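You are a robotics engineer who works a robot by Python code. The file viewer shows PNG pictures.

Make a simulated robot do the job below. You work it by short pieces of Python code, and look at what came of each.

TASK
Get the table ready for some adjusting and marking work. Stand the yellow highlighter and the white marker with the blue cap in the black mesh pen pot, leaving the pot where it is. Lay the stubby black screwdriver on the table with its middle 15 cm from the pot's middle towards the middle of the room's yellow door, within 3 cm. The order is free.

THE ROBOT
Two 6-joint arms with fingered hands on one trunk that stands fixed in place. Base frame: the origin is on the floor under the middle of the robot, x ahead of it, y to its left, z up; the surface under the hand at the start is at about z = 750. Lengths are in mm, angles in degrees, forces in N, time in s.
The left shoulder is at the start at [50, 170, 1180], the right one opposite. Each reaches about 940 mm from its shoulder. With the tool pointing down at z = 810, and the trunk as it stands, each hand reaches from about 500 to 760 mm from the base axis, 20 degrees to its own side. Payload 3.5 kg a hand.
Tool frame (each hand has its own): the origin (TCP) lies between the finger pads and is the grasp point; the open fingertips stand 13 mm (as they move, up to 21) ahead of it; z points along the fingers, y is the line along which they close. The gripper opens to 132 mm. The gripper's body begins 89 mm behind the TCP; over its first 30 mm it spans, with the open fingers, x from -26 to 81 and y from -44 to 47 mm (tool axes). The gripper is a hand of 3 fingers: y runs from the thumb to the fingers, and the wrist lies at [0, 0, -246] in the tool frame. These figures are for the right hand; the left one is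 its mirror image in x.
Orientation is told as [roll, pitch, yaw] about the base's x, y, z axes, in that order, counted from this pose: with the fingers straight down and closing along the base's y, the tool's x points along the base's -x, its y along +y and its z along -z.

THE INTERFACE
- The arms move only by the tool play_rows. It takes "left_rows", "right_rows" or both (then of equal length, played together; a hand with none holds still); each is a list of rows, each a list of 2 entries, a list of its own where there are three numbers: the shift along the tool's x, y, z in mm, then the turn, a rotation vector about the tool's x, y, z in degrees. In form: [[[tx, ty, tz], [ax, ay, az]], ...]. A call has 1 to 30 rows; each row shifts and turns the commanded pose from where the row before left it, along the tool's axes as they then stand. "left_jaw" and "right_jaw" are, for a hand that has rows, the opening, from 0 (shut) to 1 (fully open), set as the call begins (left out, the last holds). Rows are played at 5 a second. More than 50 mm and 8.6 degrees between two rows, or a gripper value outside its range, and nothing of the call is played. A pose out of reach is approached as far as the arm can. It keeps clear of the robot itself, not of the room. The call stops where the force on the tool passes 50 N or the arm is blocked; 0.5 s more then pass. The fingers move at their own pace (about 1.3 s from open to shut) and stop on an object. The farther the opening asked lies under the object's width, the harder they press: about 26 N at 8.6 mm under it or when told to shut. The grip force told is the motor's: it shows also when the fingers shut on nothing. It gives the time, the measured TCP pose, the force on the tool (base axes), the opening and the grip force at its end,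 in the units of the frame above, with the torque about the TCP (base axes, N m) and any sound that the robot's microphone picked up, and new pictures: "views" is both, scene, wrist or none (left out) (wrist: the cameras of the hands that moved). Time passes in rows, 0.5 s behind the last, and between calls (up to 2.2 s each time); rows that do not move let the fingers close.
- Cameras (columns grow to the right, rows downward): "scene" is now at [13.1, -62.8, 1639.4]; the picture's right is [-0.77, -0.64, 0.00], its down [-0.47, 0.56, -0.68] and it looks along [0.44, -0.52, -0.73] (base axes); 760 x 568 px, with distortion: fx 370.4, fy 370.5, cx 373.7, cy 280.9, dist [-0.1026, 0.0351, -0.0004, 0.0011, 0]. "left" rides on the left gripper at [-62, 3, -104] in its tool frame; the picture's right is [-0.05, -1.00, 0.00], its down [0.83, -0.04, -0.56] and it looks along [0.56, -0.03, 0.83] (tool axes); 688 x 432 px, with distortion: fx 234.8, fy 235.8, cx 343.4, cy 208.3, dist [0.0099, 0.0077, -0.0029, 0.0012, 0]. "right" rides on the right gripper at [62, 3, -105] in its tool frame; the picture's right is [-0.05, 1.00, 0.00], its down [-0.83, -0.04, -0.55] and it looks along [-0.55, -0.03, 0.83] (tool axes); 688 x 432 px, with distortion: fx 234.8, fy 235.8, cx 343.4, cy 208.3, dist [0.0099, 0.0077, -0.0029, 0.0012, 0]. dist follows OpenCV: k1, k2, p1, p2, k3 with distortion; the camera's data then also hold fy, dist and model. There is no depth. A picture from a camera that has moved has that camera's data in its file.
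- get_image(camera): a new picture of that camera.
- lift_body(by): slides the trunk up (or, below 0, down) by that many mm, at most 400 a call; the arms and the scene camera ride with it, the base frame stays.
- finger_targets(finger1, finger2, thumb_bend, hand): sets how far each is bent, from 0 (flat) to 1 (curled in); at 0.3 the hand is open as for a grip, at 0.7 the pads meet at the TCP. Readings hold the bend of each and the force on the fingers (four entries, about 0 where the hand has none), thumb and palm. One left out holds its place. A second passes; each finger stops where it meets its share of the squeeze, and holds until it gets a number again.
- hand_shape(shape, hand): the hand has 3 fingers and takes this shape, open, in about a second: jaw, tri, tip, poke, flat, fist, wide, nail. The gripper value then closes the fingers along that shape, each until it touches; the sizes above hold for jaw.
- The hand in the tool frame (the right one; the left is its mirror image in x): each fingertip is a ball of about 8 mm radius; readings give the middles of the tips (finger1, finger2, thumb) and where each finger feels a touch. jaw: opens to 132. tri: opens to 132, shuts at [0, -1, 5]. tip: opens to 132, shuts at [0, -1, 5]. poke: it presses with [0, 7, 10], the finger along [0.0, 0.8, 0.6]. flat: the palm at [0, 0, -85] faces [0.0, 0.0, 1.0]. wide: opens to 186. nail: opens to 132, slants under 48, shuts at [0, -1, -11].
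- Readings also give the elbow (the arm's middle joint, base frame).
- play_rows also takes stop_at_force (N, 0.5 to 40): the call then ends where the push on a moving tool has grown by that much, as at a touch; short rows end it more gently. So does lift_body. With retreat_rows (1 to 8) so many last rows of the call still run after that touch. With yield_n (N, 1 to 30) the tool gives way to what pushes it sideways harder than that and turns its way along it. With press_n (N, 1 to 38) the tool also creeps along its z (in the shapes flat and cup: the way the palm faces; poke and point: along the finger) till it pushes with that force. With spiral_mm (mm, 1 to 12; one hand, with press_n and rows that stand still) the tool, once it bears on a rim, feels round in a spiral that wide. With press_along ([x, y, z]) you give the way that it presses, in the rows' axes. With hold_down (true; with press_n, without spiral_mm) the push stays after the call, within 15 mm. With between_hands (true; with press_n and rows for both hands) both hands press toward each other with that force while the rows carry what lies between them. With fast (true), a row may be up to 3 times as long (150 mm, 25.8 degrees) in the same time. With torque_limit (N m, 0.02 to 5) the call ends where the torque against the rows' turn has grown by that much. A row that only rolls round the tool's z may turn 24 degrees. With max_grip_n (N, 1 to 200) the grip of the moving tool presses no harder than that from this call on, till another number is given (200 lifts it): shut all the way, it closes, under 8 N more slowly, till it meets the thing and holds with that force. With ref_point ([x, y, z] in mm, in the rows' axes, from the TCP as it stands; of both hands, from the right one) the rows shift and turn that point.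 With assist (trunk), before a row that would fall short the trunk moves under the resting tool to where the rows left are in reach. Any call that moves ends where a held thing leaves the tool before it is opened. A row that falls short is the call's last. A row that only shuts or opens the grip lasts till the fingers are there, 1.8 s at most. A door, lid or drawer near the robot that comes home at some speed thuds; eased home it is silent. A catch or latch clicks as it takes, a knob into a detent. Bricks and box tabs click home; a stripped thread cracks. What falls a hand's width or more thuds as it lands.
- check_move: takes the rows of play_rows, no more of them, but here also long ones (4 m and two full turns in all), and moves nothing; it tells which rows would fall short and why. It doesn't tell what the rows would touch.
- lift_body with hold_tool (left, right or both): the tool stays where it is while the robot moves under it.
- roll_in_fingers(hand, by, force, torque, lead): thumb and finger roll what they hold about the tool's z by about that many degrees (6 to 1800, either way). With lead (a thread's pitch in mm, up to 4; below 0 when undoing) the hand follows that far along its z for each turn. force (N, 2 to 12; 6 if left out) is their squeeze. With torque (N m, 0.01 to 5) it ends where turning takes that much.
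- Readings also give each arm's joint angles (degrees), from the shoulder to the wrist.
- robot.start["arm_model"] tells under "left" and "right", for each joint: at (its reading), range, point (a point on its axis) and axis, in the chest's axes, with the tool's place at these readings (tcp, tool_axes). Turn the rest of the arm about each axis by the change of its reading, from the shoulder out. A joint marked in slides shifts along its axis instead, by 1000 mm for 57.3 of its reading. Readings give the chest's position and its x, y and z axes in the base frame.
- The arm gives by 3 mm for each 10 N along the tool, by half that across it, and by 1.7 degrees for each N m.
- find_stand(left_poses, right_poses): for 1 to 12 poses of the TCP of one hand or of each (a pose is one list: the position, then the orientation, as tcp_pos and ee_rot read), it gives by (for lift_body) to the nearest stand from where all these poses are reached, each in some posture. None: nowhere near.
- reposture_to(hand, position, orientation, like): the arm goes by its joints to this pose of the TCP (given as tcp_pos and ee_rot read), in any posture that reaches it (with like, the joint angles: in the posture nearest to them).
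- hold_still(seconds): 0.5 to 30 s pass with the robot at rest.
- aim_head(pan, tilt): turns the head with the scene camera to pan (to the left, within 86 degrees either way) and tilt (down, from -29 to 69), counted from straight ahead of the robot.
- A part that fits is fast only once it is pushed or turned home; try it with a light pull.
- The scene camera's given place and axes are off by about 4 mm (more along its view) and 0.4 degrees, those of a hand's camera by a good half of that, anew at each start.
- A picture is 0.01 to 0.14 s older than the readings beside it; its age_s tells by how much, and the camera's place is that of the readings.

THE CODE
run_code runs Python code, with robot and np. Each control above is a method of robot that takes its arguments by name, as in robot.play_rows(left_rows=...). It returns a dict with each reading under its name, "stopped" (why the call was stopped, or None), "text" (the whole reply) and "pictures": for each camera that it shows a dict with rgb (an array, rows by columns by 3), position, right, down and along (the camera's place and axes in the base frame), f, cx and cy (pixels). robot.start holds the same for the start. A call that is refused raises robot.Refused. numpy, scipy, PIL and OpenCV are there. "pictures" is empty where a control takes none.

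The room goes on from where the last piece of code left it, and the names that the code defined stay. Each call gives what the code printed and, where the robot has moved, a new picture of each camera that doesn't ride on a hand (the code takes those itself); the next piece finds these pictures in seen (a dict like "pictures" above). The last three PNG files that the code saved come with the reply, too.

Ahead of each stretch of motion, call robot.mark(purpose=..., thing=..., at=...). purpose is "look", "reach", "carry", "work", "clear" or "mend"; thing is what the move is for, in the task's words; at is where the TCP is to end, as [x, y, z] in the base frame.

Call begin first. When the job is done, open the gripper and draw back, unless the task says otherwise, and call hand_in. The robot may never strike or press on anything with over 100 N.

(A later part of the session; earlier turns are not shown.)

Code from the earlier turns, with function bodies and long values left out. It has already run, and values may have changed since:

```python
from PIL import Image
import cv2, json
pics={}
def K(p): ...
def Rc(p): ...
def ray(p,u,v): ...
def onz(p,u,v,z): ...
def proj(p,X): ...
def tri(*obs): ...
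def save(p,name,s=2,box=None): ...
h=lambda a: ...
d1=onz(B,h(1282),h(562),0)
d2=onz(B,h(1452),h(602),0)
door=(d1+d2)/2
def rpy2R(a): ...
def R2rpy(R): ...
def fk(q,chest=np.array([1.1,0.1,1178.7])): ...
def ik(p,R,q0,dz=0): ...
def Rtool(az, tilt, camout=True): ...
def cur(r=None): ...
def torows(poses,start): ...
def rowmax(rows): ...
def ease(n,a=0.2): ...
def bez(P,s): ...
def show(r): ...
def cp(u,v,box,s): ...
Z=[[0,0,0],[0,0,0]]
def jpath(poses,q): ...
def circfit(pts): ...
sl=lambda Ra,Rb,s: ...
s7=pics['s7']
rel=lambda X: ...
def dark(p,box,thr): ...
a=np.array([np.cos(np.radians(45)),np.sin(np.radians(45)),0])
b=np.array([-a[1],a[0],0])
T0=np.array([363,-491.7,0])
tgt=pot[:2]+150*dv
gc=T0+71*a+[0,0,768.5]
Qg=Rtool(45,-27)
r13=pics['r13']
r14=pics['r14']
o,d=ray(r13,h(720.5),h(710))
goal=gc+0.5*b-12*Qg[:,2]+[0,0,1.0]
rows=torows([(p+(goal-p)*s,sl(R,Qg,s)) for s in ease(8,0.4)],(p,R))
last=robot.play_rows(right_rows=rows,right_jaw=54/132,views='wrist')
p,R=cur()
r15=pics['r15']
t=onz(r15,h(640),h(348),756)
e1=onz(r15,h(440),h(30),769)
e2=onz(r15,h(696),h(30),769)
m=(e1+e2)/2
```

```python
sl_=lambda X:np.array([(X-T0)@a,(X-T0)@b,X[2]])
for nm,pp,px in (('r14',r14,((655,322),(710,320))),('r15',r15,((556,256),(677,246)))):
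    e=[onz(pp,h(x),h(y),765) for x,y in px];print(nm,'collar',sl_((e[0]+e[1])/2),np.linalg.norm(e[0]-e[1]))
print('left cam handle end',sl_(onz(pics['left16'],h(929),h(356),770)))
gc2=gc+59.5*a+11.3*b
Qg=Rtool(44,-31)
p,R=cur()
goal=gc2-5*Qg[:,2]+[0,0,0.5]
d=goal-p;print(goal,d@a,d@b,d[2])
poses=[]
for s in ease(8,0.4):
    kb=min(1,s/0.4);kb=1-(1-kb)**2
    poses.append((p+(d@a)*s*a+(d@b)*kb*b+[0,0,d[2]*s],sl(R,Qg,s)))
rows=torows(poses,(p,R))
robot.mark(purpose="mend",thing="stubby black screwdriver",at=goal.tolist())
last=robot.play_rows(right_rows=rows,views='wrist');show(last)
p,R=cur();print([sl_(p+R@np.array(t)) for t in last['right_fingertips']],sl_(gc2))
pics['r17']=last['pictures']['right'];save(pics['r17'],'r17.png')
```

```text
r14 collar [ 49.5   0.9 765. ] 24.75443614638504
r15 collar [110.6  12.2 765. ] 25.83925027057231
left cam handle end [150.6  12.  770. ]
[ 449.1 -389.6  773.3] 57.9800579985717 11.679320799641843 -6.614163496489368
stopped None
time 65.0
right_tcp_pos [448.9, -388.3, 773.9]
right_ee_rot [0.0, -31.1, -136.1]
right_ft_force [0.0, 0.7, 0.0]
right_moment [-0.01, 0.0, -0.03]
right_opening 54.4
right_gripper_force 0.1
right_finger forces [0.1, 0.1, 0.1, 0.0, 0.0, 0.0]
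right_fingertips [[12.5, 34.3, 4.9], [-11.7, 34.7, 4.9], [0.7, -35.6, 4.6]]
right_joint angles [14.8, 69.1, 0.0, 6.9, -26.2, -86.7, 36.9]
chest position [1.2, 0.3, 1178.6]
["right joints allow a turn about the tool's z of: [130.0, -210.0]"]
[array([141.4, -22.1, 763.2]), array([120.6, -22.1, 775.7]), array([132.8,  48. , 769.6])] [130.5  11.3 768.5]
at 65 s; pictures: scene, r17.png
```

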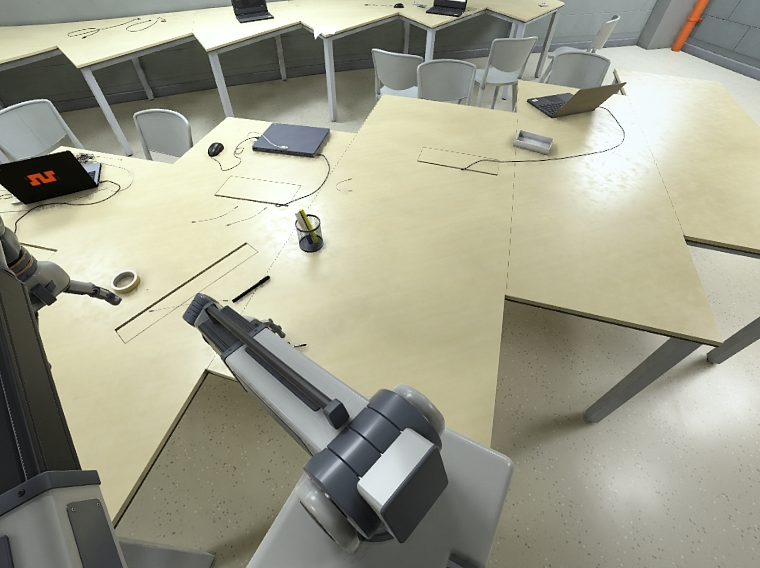

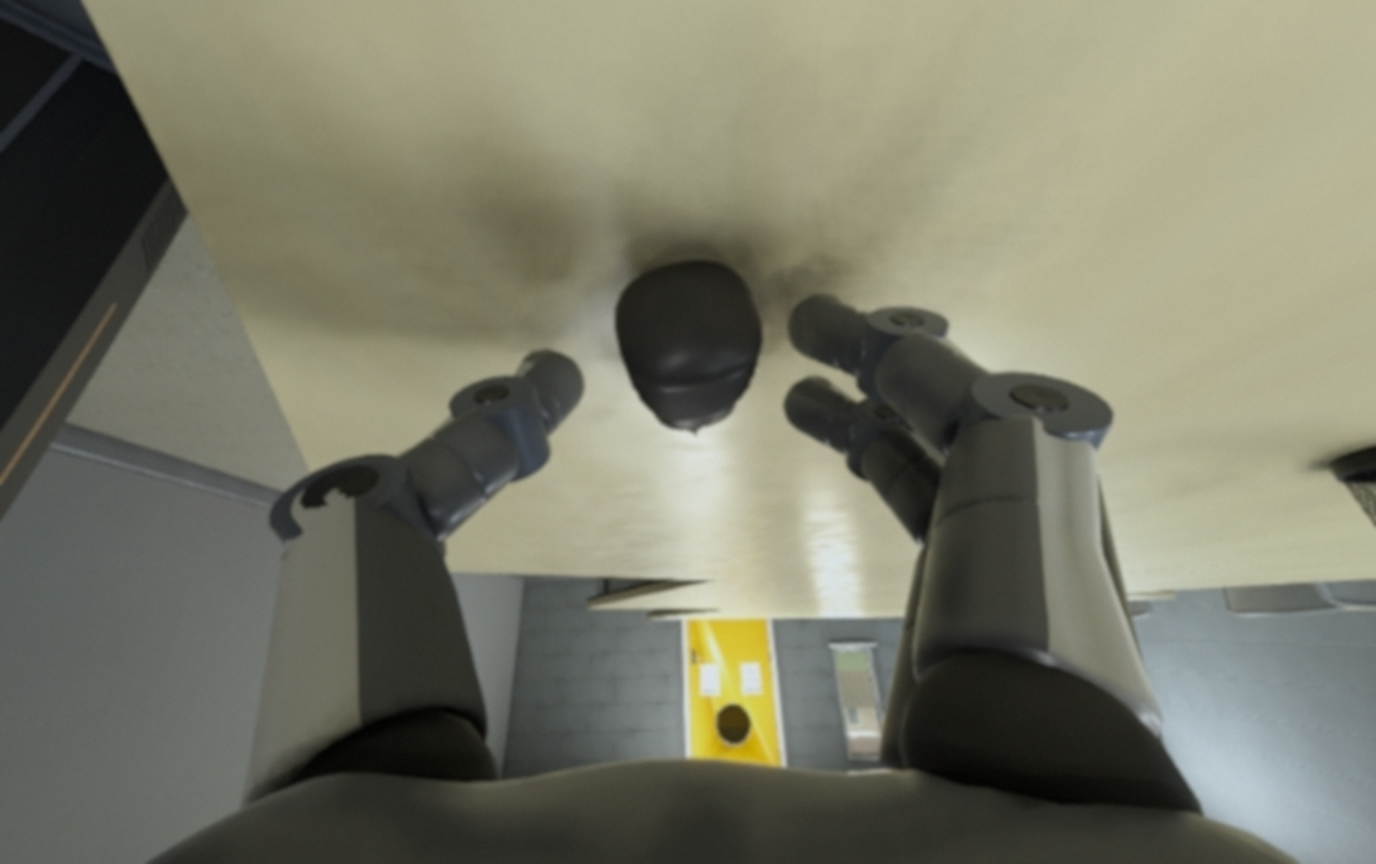

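```python
s17=robot.get_image(camera='scene')['pictures']['scene'];save(s17,'c1.png',14,(270,320,330,360))
r17=pics['r17']
e=[onz(r17,h(x),h(y),769) for x,y in ((616,322),(762,322))];print(sl_((e[0]+e[1])/2),np.linalg.norm(e[0]-e[1]))
robot.mark(purpose="reach",thing="stubby black screwdriver",at=list(last['right_tcp_pos']))
last=robot.play_rows(right_rows=[Z]*3,right_jaw=0,max_grip_n=11,views='wrist');show(last)
print([l for l in last['text'].split('\n') if 'touch' in l])
pics['r18']=last['pictures']['right'];save(pics['r18'],'r18.png')
```

```text
[156.2  10.7 769. ] 32.404626408031504
stopped None
time 66.9
right_tcp_pos [449.1, -388.2, 773.7]
right_ee_rot [0.1, -30.9, -136.2]
right_ft_force [0.4, 0.3, 0.3]
right_moment [0.02, 0.02, 0.0]
right_opening 29.4
right_gripper_force 7.0
right_finger forces [1.8, 1.9, 0.1, 0.1, 3.6, 0.0]
right_fingertips [[11.7, 22.8, 4.8], [-11.9, 19.1, 5.0], [-0.2, -23.1, 3.8]]
right_joint angles [14.8, 69.1, 0.0, 6.9, -26.2, -86.7, 36.9]
chest position [1.2, 0.3, 1178.6]
["right joints allow a turn about the tool's z of: [130.0, -210.0]"]
['right_touch: [[11.7, 18.0, 3.8], [-8.2, 13.8, 5.9], [1.1, -15.8, 4.6]]']
at 67 s; pictures: scene, c1.png, r18.png
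```

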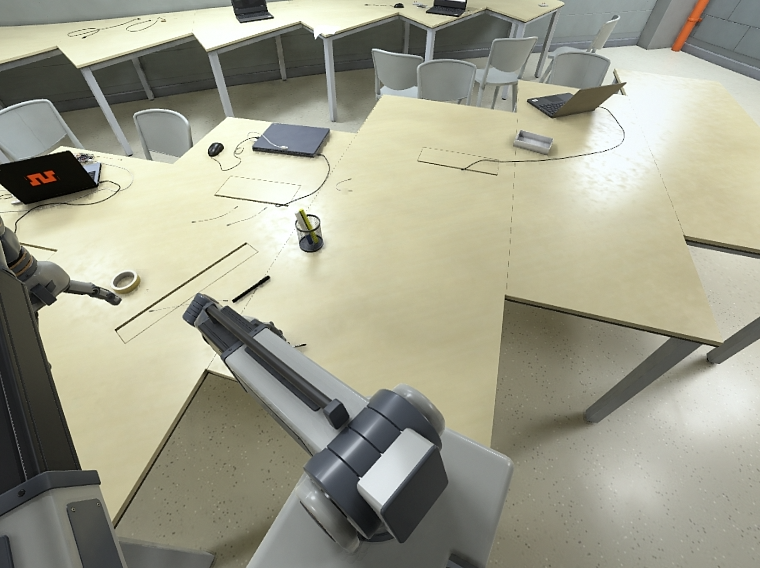

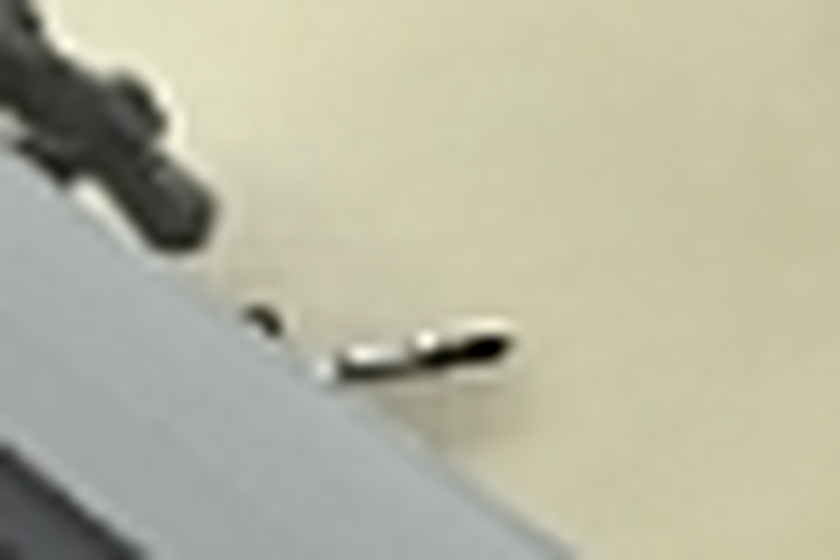

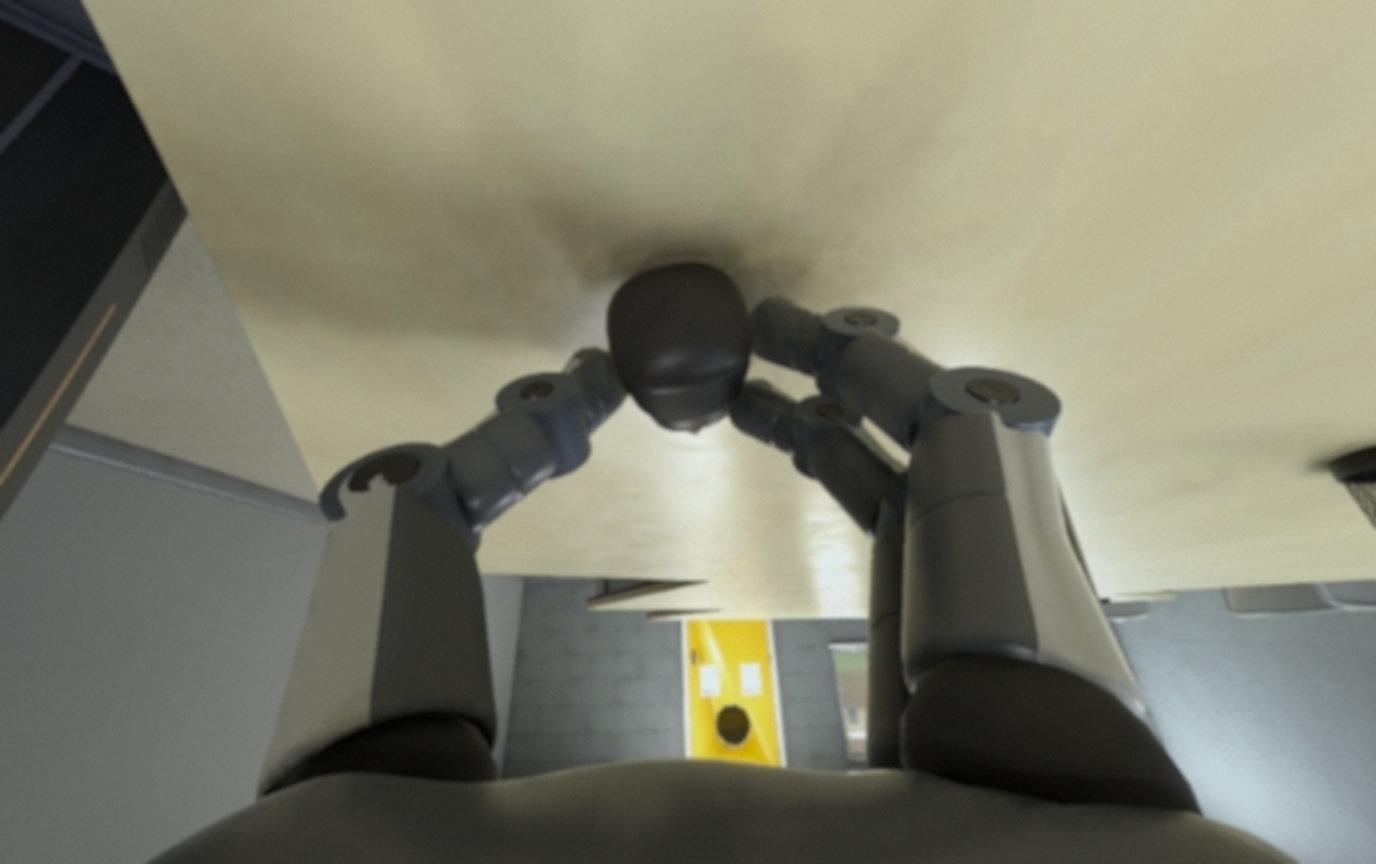

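```python
s18=robot.get_image(camera='scene')['pictures']['scene']
t_new=onz(s17,*cp(512,342,(270,320),14),756);t_old=onz(s7,*cp(614,214,(285,320),14),756);e_old=onz(s7,*cp(130,292,(285,320),14),771)
print('tip',sl_(t_new),'old tip',sl_(t_old),'old end',sl_(e_old),np.linalg.norm(e_old-t_old))
p,R=cur()
tipW=T0+(t_new-t_old)+[0,0,756]
ax=np.array([np.cos(np.radians(44)),np.sin(np.radians(44)),np.tan(np.radians(10))]);ax/=np.linalg.norm(ax)
midT=R.T@(tipW+49*ax-p);tipT=R.T@(tipW-p);endT=R.T@(tipW+92*ax-p);print(midT,tipT,endT)
# has the pot moved?
box=(slice(228,258),slice(294,328))
g0=pics['s1']['rgb'][box].astype(np.float32).mean(2)[12:];g1=s18['rgb'][box].astype(np.float32).mean(2)[12:]
print('pot shift px',cv2.phaseCorrelate(g0,g1))
zg=p[2]
for tp in (40,41,42,43):
    Qp=Rtool(-57.4+180,-tp);m=Qp@midT;Pp=np.array([tgt[0]-m[0],tgt[1]-m[1],zg-0.7]);print(tp,Pp,ik(Pp,Qp,[57,70,0,15,0,-30,-90]),(Pp+Qp@tipT)[2],(Pp+Qp@endT)[2],'camera corner z',(Pp+Qp@[81,0,-89])[2],'low finger',(Pp+Qp@[12,22,5])[2]-8)
tp=42;Qp=Rtool(-57.4+180,-tp);m=Qp@midT;Pp=np.array([tgt[0]-m[0],tgt[1]-m[1],zg-0.7])
Ph=Pp+[0,0,10]
lift=[(p+[0,0,z],R) for z in (5,13,23)]
p1=lift[-1][0]
poses=lift+[(bez([p1,p1+[-5,-25,40],Ph+[-90,130,45],Ph],s),Rtool(43.8+(122.6-43.8)*min(1,1-(1-s)**1.4),-(31+(tp-31)*s))) for s in ease(22,0.25)]
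J=jpath(poses,last['right_joint angles']);print(J[::3])
rows=torows(poses,(p,R));print(rowmax(rows))
print(robot.check_move(right_rows=rows+torows([(Pp-[0,0,4],Qp)],poses[-1]))['text'])
print(last['right_gripper_force'])
```

```text
tip [ 65.2  10.9 756. ] old tip [ -0.   -0.1 756. ] old end [ 94.5  -0.4 771. ] 95.7117219681865
[-12.9   2.5  18.4] [-49.9   2.7  50.5] [19.6  2.4 -9.7]
pot shift px ((-0.22659240220102106, -0.17718798679213954), 0.8574166985941521)
40 [ 487.9 -855.8  773. ] [ 57.5  71.6   0.   15.5   0.1 -31.6 -90.2] 766.3964792075183 767.8419922608082 camera corner z 789.1121590529793 low finger 753.4563264681666
41 [ 487.8 -855.7  773. ] [ 57.5  71.3   0.   15.4   0.1 -30.3 -90.2] 767.6315747350357 767.4714486681153 camera corner z 787.0283712915956 low finger 753.353743751
42 [ 487.8 -855.6  773. ] [ 57.5  71.    0.   15.3   0.1 -29.  -90.2] 768.8683055368937 767.1025891257144 camera corner z 784.9403103524206 low finger 753.2547085963067
43 [ 487.8 -855.6  773. ] [ 57.5  70.6   0.   15.2   0.1 -27.7 -90.2] 770.1062948929099 766.7355259917953 camera corner z 782.8486122790438 low finger 753.1592511711542
[[ 15.   69.5   0.    7.  -26.1 -87.   36.6]
 [ 14.9  71.3   0.    6.5 -26.6 -88.3  34.7]
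 [ 15.4  71.5   0.    5.3 -30.6 -83.8  25.3]
 [ 21.   71.2   0.    3.8 -35.9 -72.5   7.8]
 [ 31.4  70.8   0.    3.5 -37.2 -57.5 -12.6]
 [ 43.2  71.    0.    5.3 -31.1 -43.2 -37.1]
 [ 52.3  71.6   0.    9.  -16.8 -34.1 -64.6]
 [ 56.8  71.8   0.   13.2  -3.2 -30.7 -85.4]
 [ 57.5  71.7   0.   15.1   0.1 -29.8 -90.2]]
(np.float64(33.52213013747735), np.float64(5.637540301751608))
every row is in reach
right fingertips at the last pose, as now bent (base frame): [[505.0, -838.0, 758.0], [511.0, -855.0, 774.0], [471.0, -870.0, 767.0]]
7.0
at 67 s; pictures: scene
```

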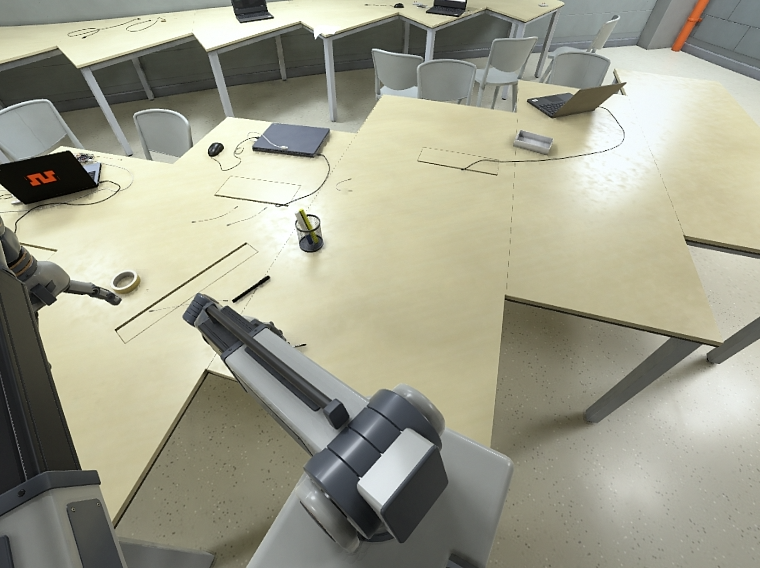

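```python
tp=40.5;Qp=Rtool(-57.4+180,-tp);m=Qp@midT;Pp=np.array([tgt[0]-m[0],tgt[1]-m[1],zg-0.7])
Ph=Pp+[0,0,9]
poses=lift+[(bez([p1,p1+[-5,-25,40],Ph+[-70,110,45],Ph],s),Rtool(43.8+(122.6-43.8)*min(1,1-(1-s)**1.4),-(31+(tp-31)*s))) for s in ease(24,0.28)]
rows=torows(poses,(p,R));print(rowmax(rows))
c=robot.check_move(right_rows=rows+torows([(Pp-[0,0,4],Qp)],poses[-1]))['text'];print(c);assert 'every row is in reach' in c
robot.mark(purpose="carry",thing="stubby black screwdriver",at=Pp.tolist())
last=robot.play_rows(right_rows=rows,views='both');show(last)
pics['r19']=last['pictures']['right'];pics['s19']=last['pictures']['scene'];save(pics['r19'],'r19.png');save(pics['s19'],'s19.png',7,(280,180,420,300))
```

```text
(np.float64(31.936156997357887), np.float64(5.25601348808858))
every row is in reach
right fingertips at the last pose, as now bent (base frame): [[505.0, -838.0, 759.0], [511.0, -856.0, 774.0], [471.0, -870.0, 767.0]]
stopped None
time 73.4
right_tcp_pos [488.9, -855.1, 784.8]
right_ee_rot [-0.6, -40.6, -56.9]
right_ft_force [-0.1, -0.1, -0.8]
right_moment [-0.01, 0.02, -0.04]
right_opening 27.0
right_gripper_force 11.2
right_finger forces [5.5, 3.9, 0.1, 0.0, 9.3, 0.1]
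right_fingertips [[11.7, 22.8, 4.8], [-11.8, 18.1, 5.0], [0.3, -22.5, 4.2]]
right_joint angles [57.3, 72.3, 0.0, 15.1, -0.4, -31.5, -90.0]
chest position [1.1, -0.4, 1178.6]
["right joints allow a turn about the tool's z of: [260.0, -80.0]"]
at 73 s; pictures: scene, r19.png, s19.png
```

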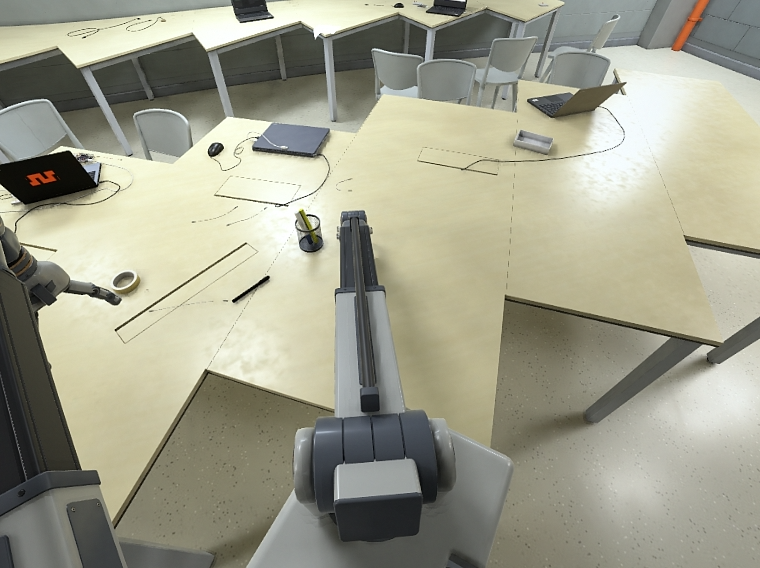

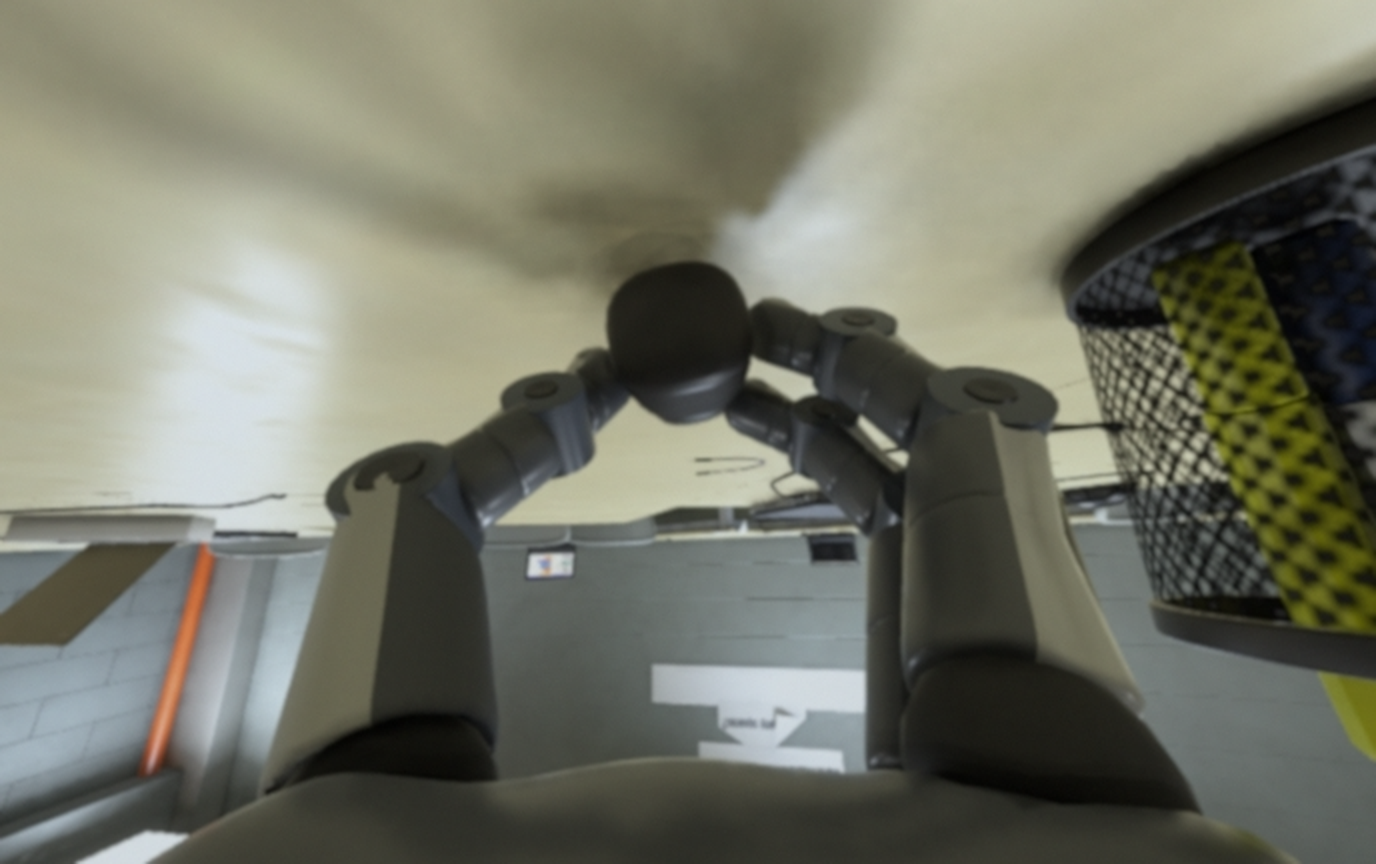

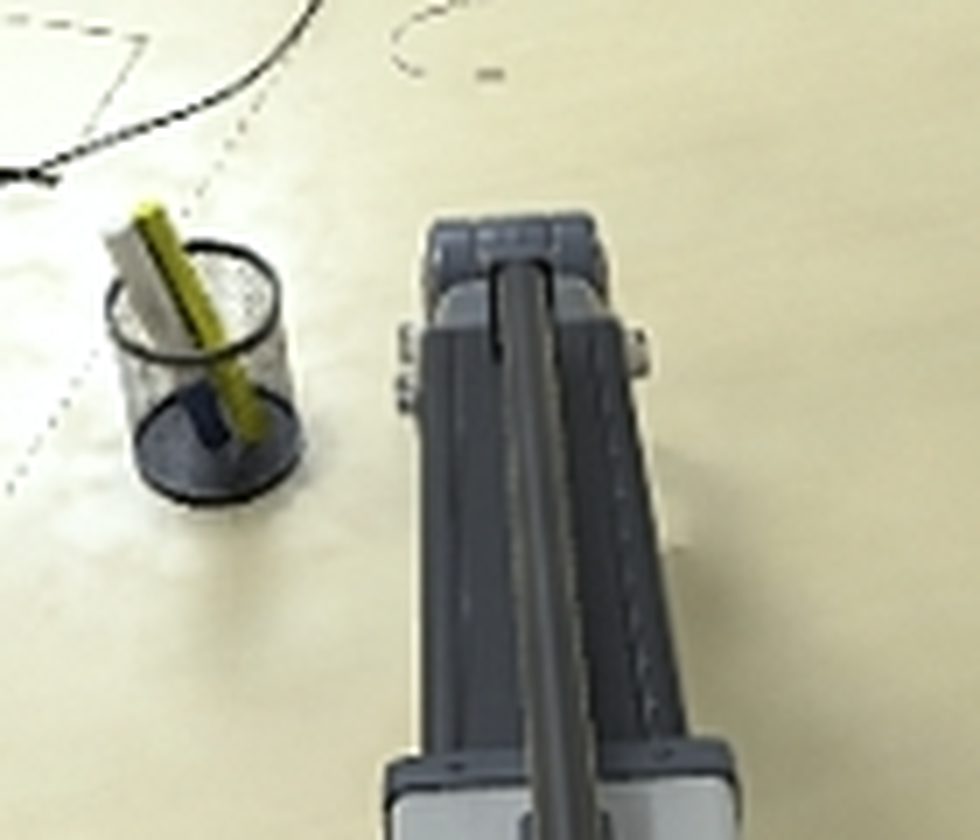

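```python
p,R=cur()
rows=torows([(p+[0,0,-z],R) for z in (3,6,8,10,11.5,13,14.5)],(p,R))
last=robot.play_rows(right_rows=rows,stop_at_force=2.0,views='wrist');show(last)
pics['r20']=last['pictures']['right'];save(pics['r20'],'r20.png')
p,R=cur();print('middle',p+R@midT,tgt)
```

```text
stopped stopped in row 6 (right hand): the force on the tool changed by as much as was asked; the commanded pose now lies on the row's line, as far along as the tool got
time 75.1
right_tcp_pos [489.4, -856.2, 773.3]
right_ee_rot [-0.6, -40.6, -56.9]
right_ft_force [-0.4, 0.3, 0.2]
right_moment [0.01, 0.03, -0.02]
right_opening 27.4
right_gripper_force 11.5
right_finger forces [5.8, 3.8, 0.0, 0.0, 10.1, 0.0]
right_fingertips [[11.6, 21.4, 3.8], [-11.8, 18.1, 5.0], [0.3, -22.5, 4.2]]
right_joint angles [57.3, 71.6, 0.0, 15.3, -0.4, -30.7, -90.0]
chest position [1.0, -0.2, 1178.6]
["right joints allow a turn about the tool's z of: [260.0, -80.0]", "stopped in row 6 (right hand): the force on the tool changed by as much as was asked; the commanded pose now lies on the row's line, as far along as the tool got"]
middle [ 503.3 -873.2  767.7] [ 501.7 -872.7]
at 75 s; pictures: scene, r20.png
```

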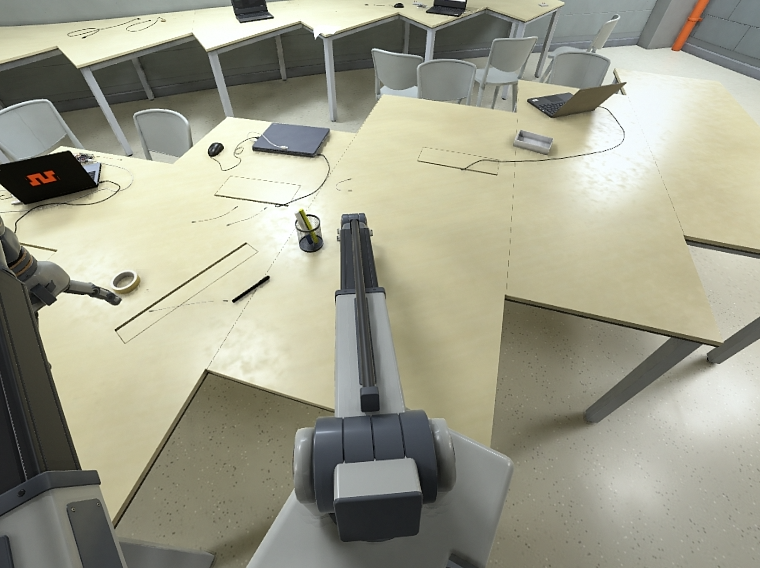

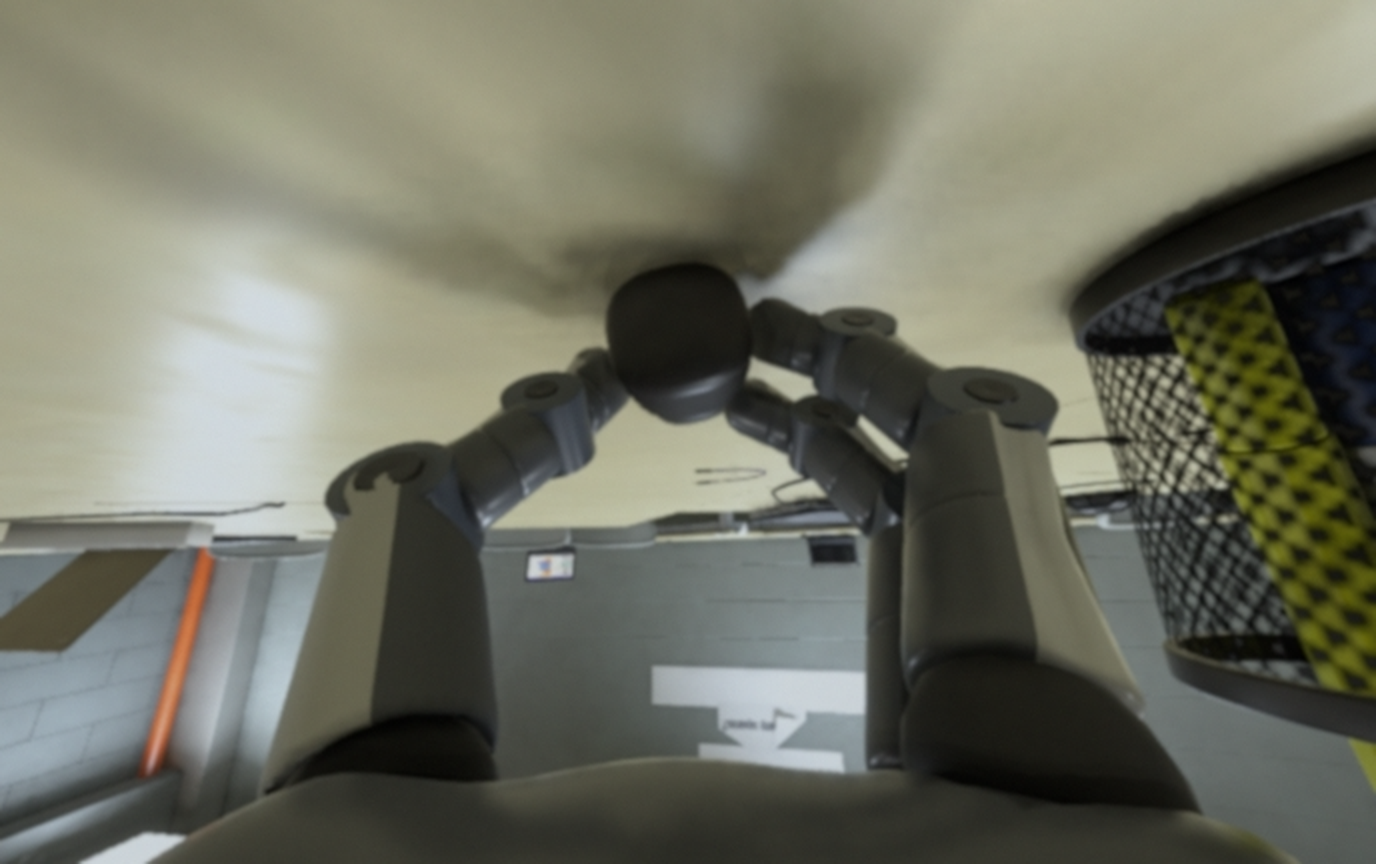

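```python
p,R=cur()
goal=np.array([275,-735,900.])
robot.mark(purpose="clear",thing="stubby black screwdriver",at=goal.tolist())
last=robot.play_rows(right_rows=[Z]*3,right_jaw=62/132,views='wrist');show(last)
pics['r21']=last['pictures']['right'];save(pics['r21'],'r21.png',1)
p,R=cur()
Qe=Rtool(180-62,-30)
poses=[(bez([p,p-75*R[:,2],p-130*R[:,2]+[-20,0,10],goal],s),sl(R,Qe,s)) for s in ease(16,0.3)]
rows=torows(poses,(p,R));print(rowmax(rows))
c=robot.check_move(right_rows=rows)['text'];print(c);assert 'every row is in reach' in c and last['right_gripper_force']<1
last=robot.play_rows(right_rows=rows,views='both');show(last)
pics['r22']=last['pictures']['right'];pics['s22']=last['pictures']['scene'];save(pics['r22'],'r22.png');save(pics['s22'],'s22.png',9,(280,190,400,280))
```

```text
stopped None
time 76.9
right_tcp_pos [489.5, -856.2, 773.1]
right_ee_rot [-0.6, -40.7, -56.9]
right_ft_force [0.3, -0.2, 0.4]
right_moment [0.0, -0.01, 0.01]
right_opening 61.6
right_gripper_force 0.1
right_finger forces [0.1, 0.0, 0.1, 0.1, 0.0, 0.0]
right_fingertips [[12.8, 39.0, 5.1], [-11.5, 38.9, 5.8], [-0.2, -39.2, 4.8]]
right_joint angles [57.3, 71.6, 0.0, 15.3, -0.4, -30.7, -90.0]
chest position [1.1, -0.3, 1178.6]
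["right joints allow a turn about the tool's z of: [260.0, -80.0]"]
(np.float64(28.25355166827368), np.float64(0.9346935863761463))
every row is in reach
right fingertips at the last pose, as now bent (base frame): [[304.0, -709.0, 890.0], [314.0, -728.0, 902.0], [239.0, -755.0, 897.0]]
stopped None
time 80.5
right_tcp_pos [273.1, -733.5, 900.0]
right_ee_rot [0.4, -29.9, -62.3]
right_ft_force [0.0, 0.5, -0.2]
right_moment [0.04, 0.01, -0.02]
right_opening 61.5
right_gripper_force 0.1
right_finger forces [0.0, 0.0, 0.0, 0.0, 0.1, 0.0]
right_fingertips [[12.8, 39.0, 5.1], [-11.5, 38.9, 5.8], [-0.2, -39.2, 4.8]]
right_joint angles [70.1, 82.4, 0.0, 3.9, 5.3, -52.8, -100.0]
chest position [0.8, -0.1, 1178.7]
["right joints allow a turn about the tool's z of: [270.0, -70.0]"]
at 81 s; pictures: scene, r21.png, r22.png, s22.png
```

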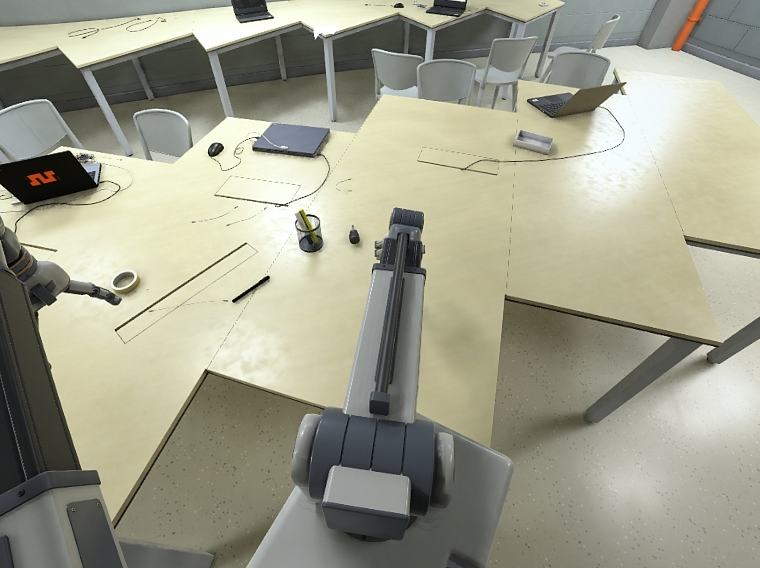

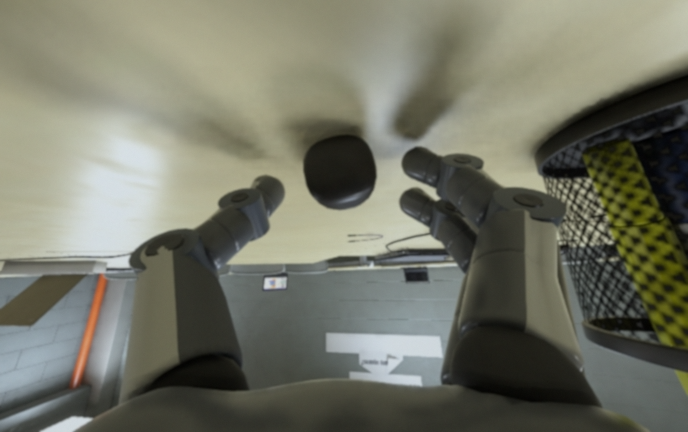

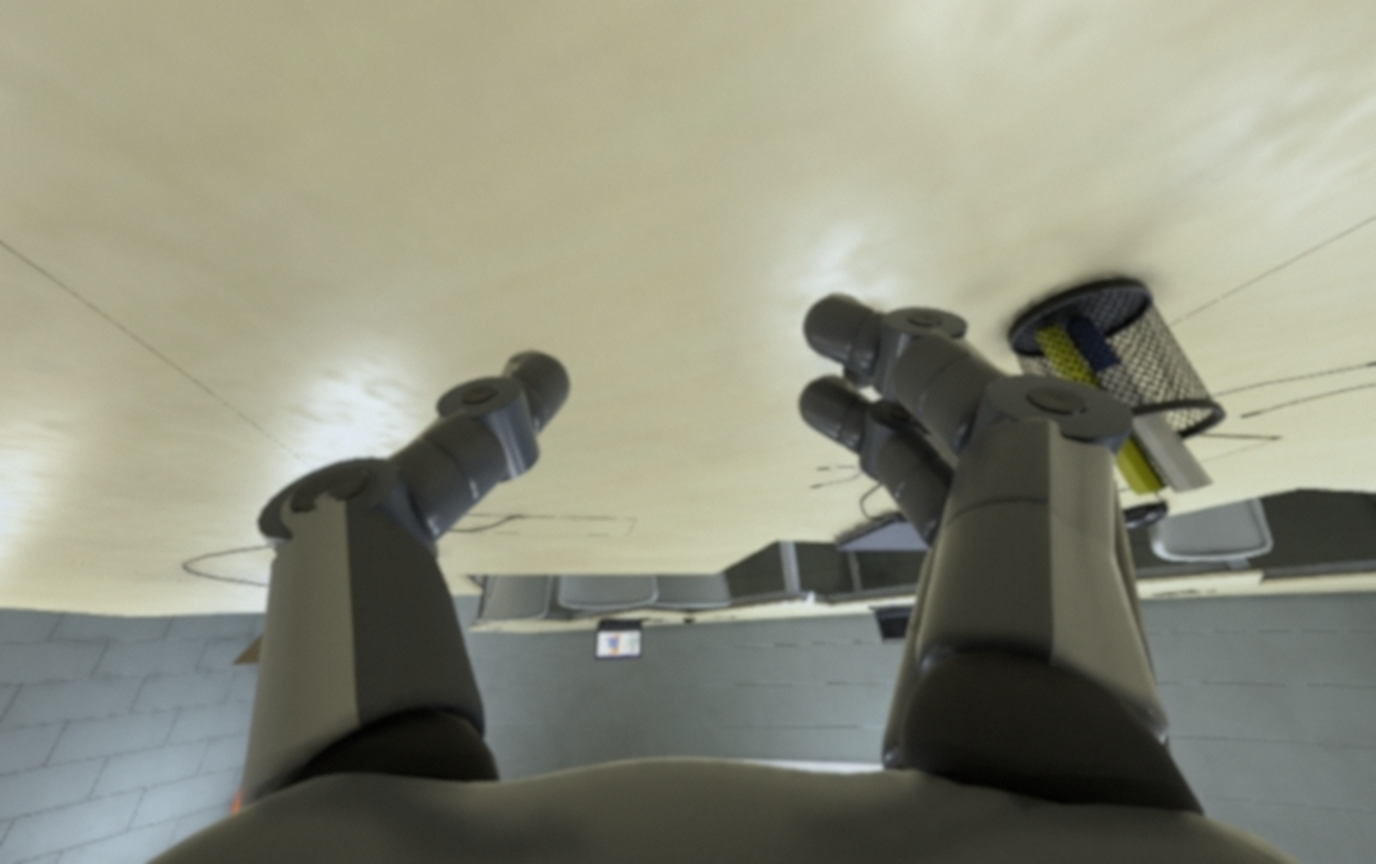

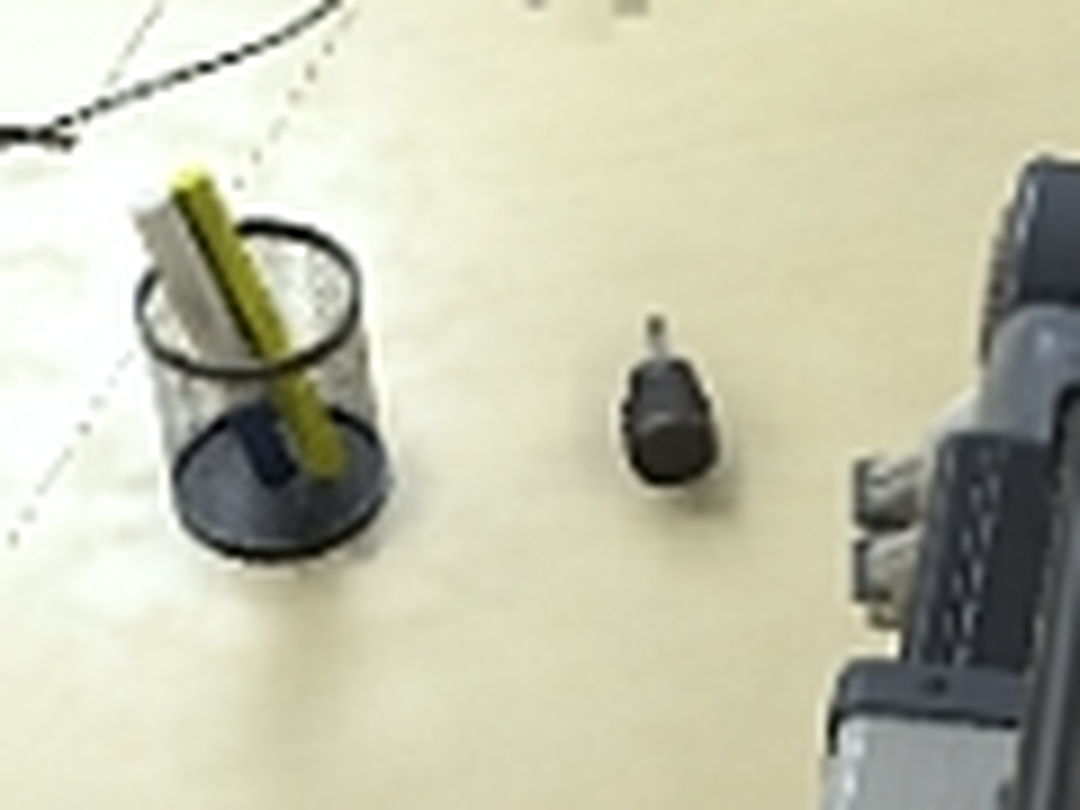

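```python
s22=pics['s22'];bx=(280,190)
pb=onz(s22,*cp(280,482,bx,9),754);tp_=onz(s22,*cp(656,316,bx,9),756);en=onz(s22,*cp(672,452,bx,9),772)
mid=(tp_+en)/2;d=(door-pb)[:2];d/=np.linalg.norm(d);want=pb[:2]+150*d
print('pot',pb,'tip',tp_,'end',en,'len',np.linalg.norm(tp_-en))
print('middle',mid,'want',want,'error',np.linalg.norm(mid[:2]-want),'distance',np.linalg.norm((mid-pb)[:2]))
s23=robot.get_image(camera='scene')['pictures']['scene']
df=np.abs(s23['rgb'].astype(float)-pics['s_c']['rgb'].astype(float)).mean(2)
Image.fromarray(np.clip(df*4,0,255).astype(np.uint8)).save('diff.png');save(s23,'s23.png',9,(280,190,400,280))
```

```text
pot [ 613.3 -772.8  754. ] tip [ 533. -919.  756.] end [ 479.6 -840.3  772. ] len 96.50442088445644
middle [ 506.3 -879.7  764. ] want [ 501.3 -872.5] error 8.734406350810664 distance 151.28868381939046
at 81 s; pictures: diff.png, s23.png
```

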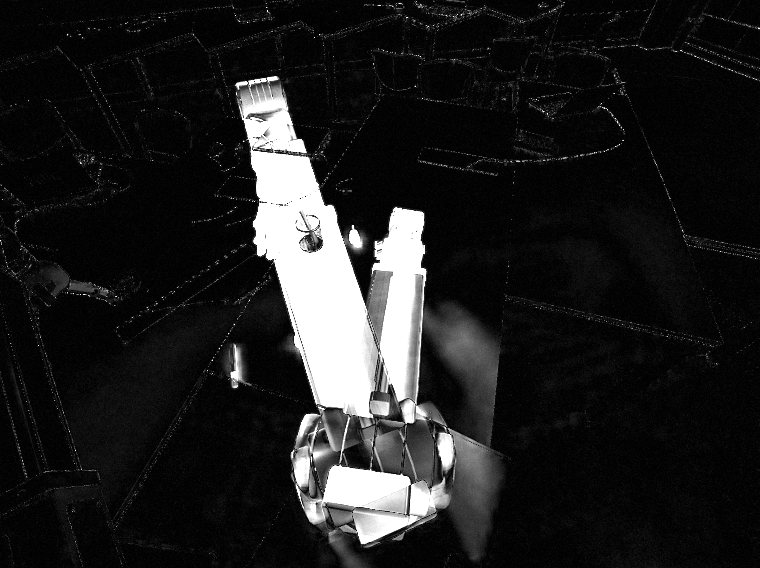

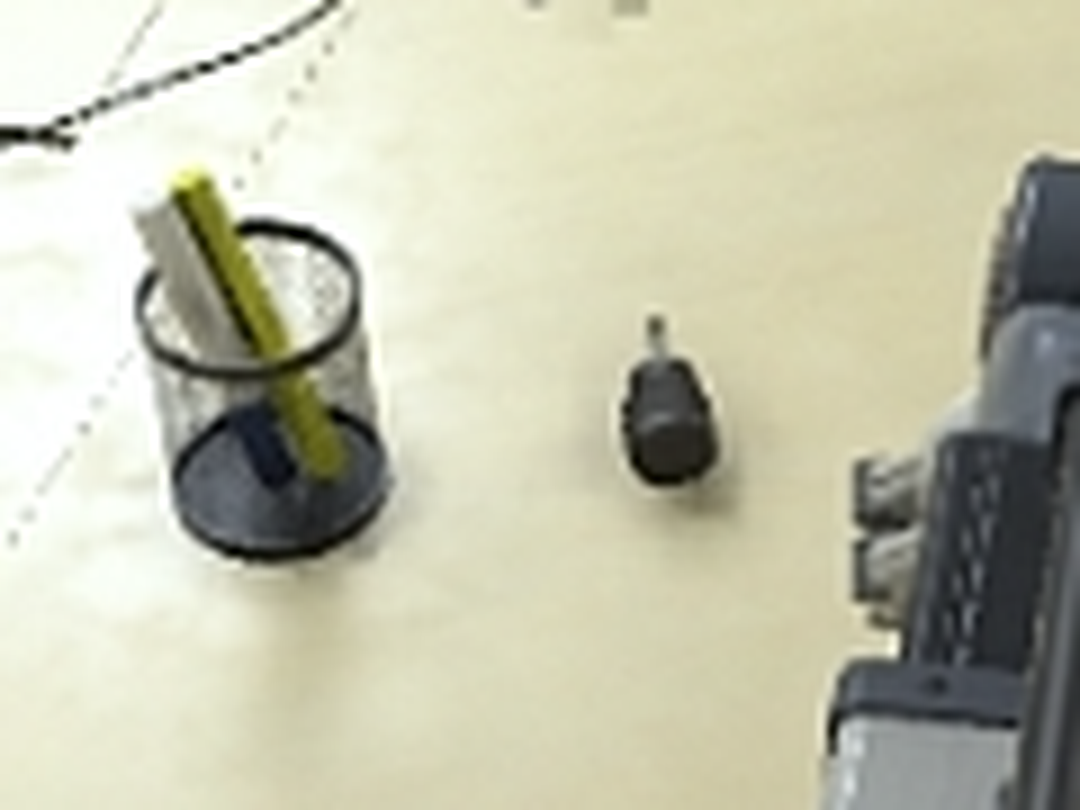

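Request:
hand_in()

```text
Handed in.
```

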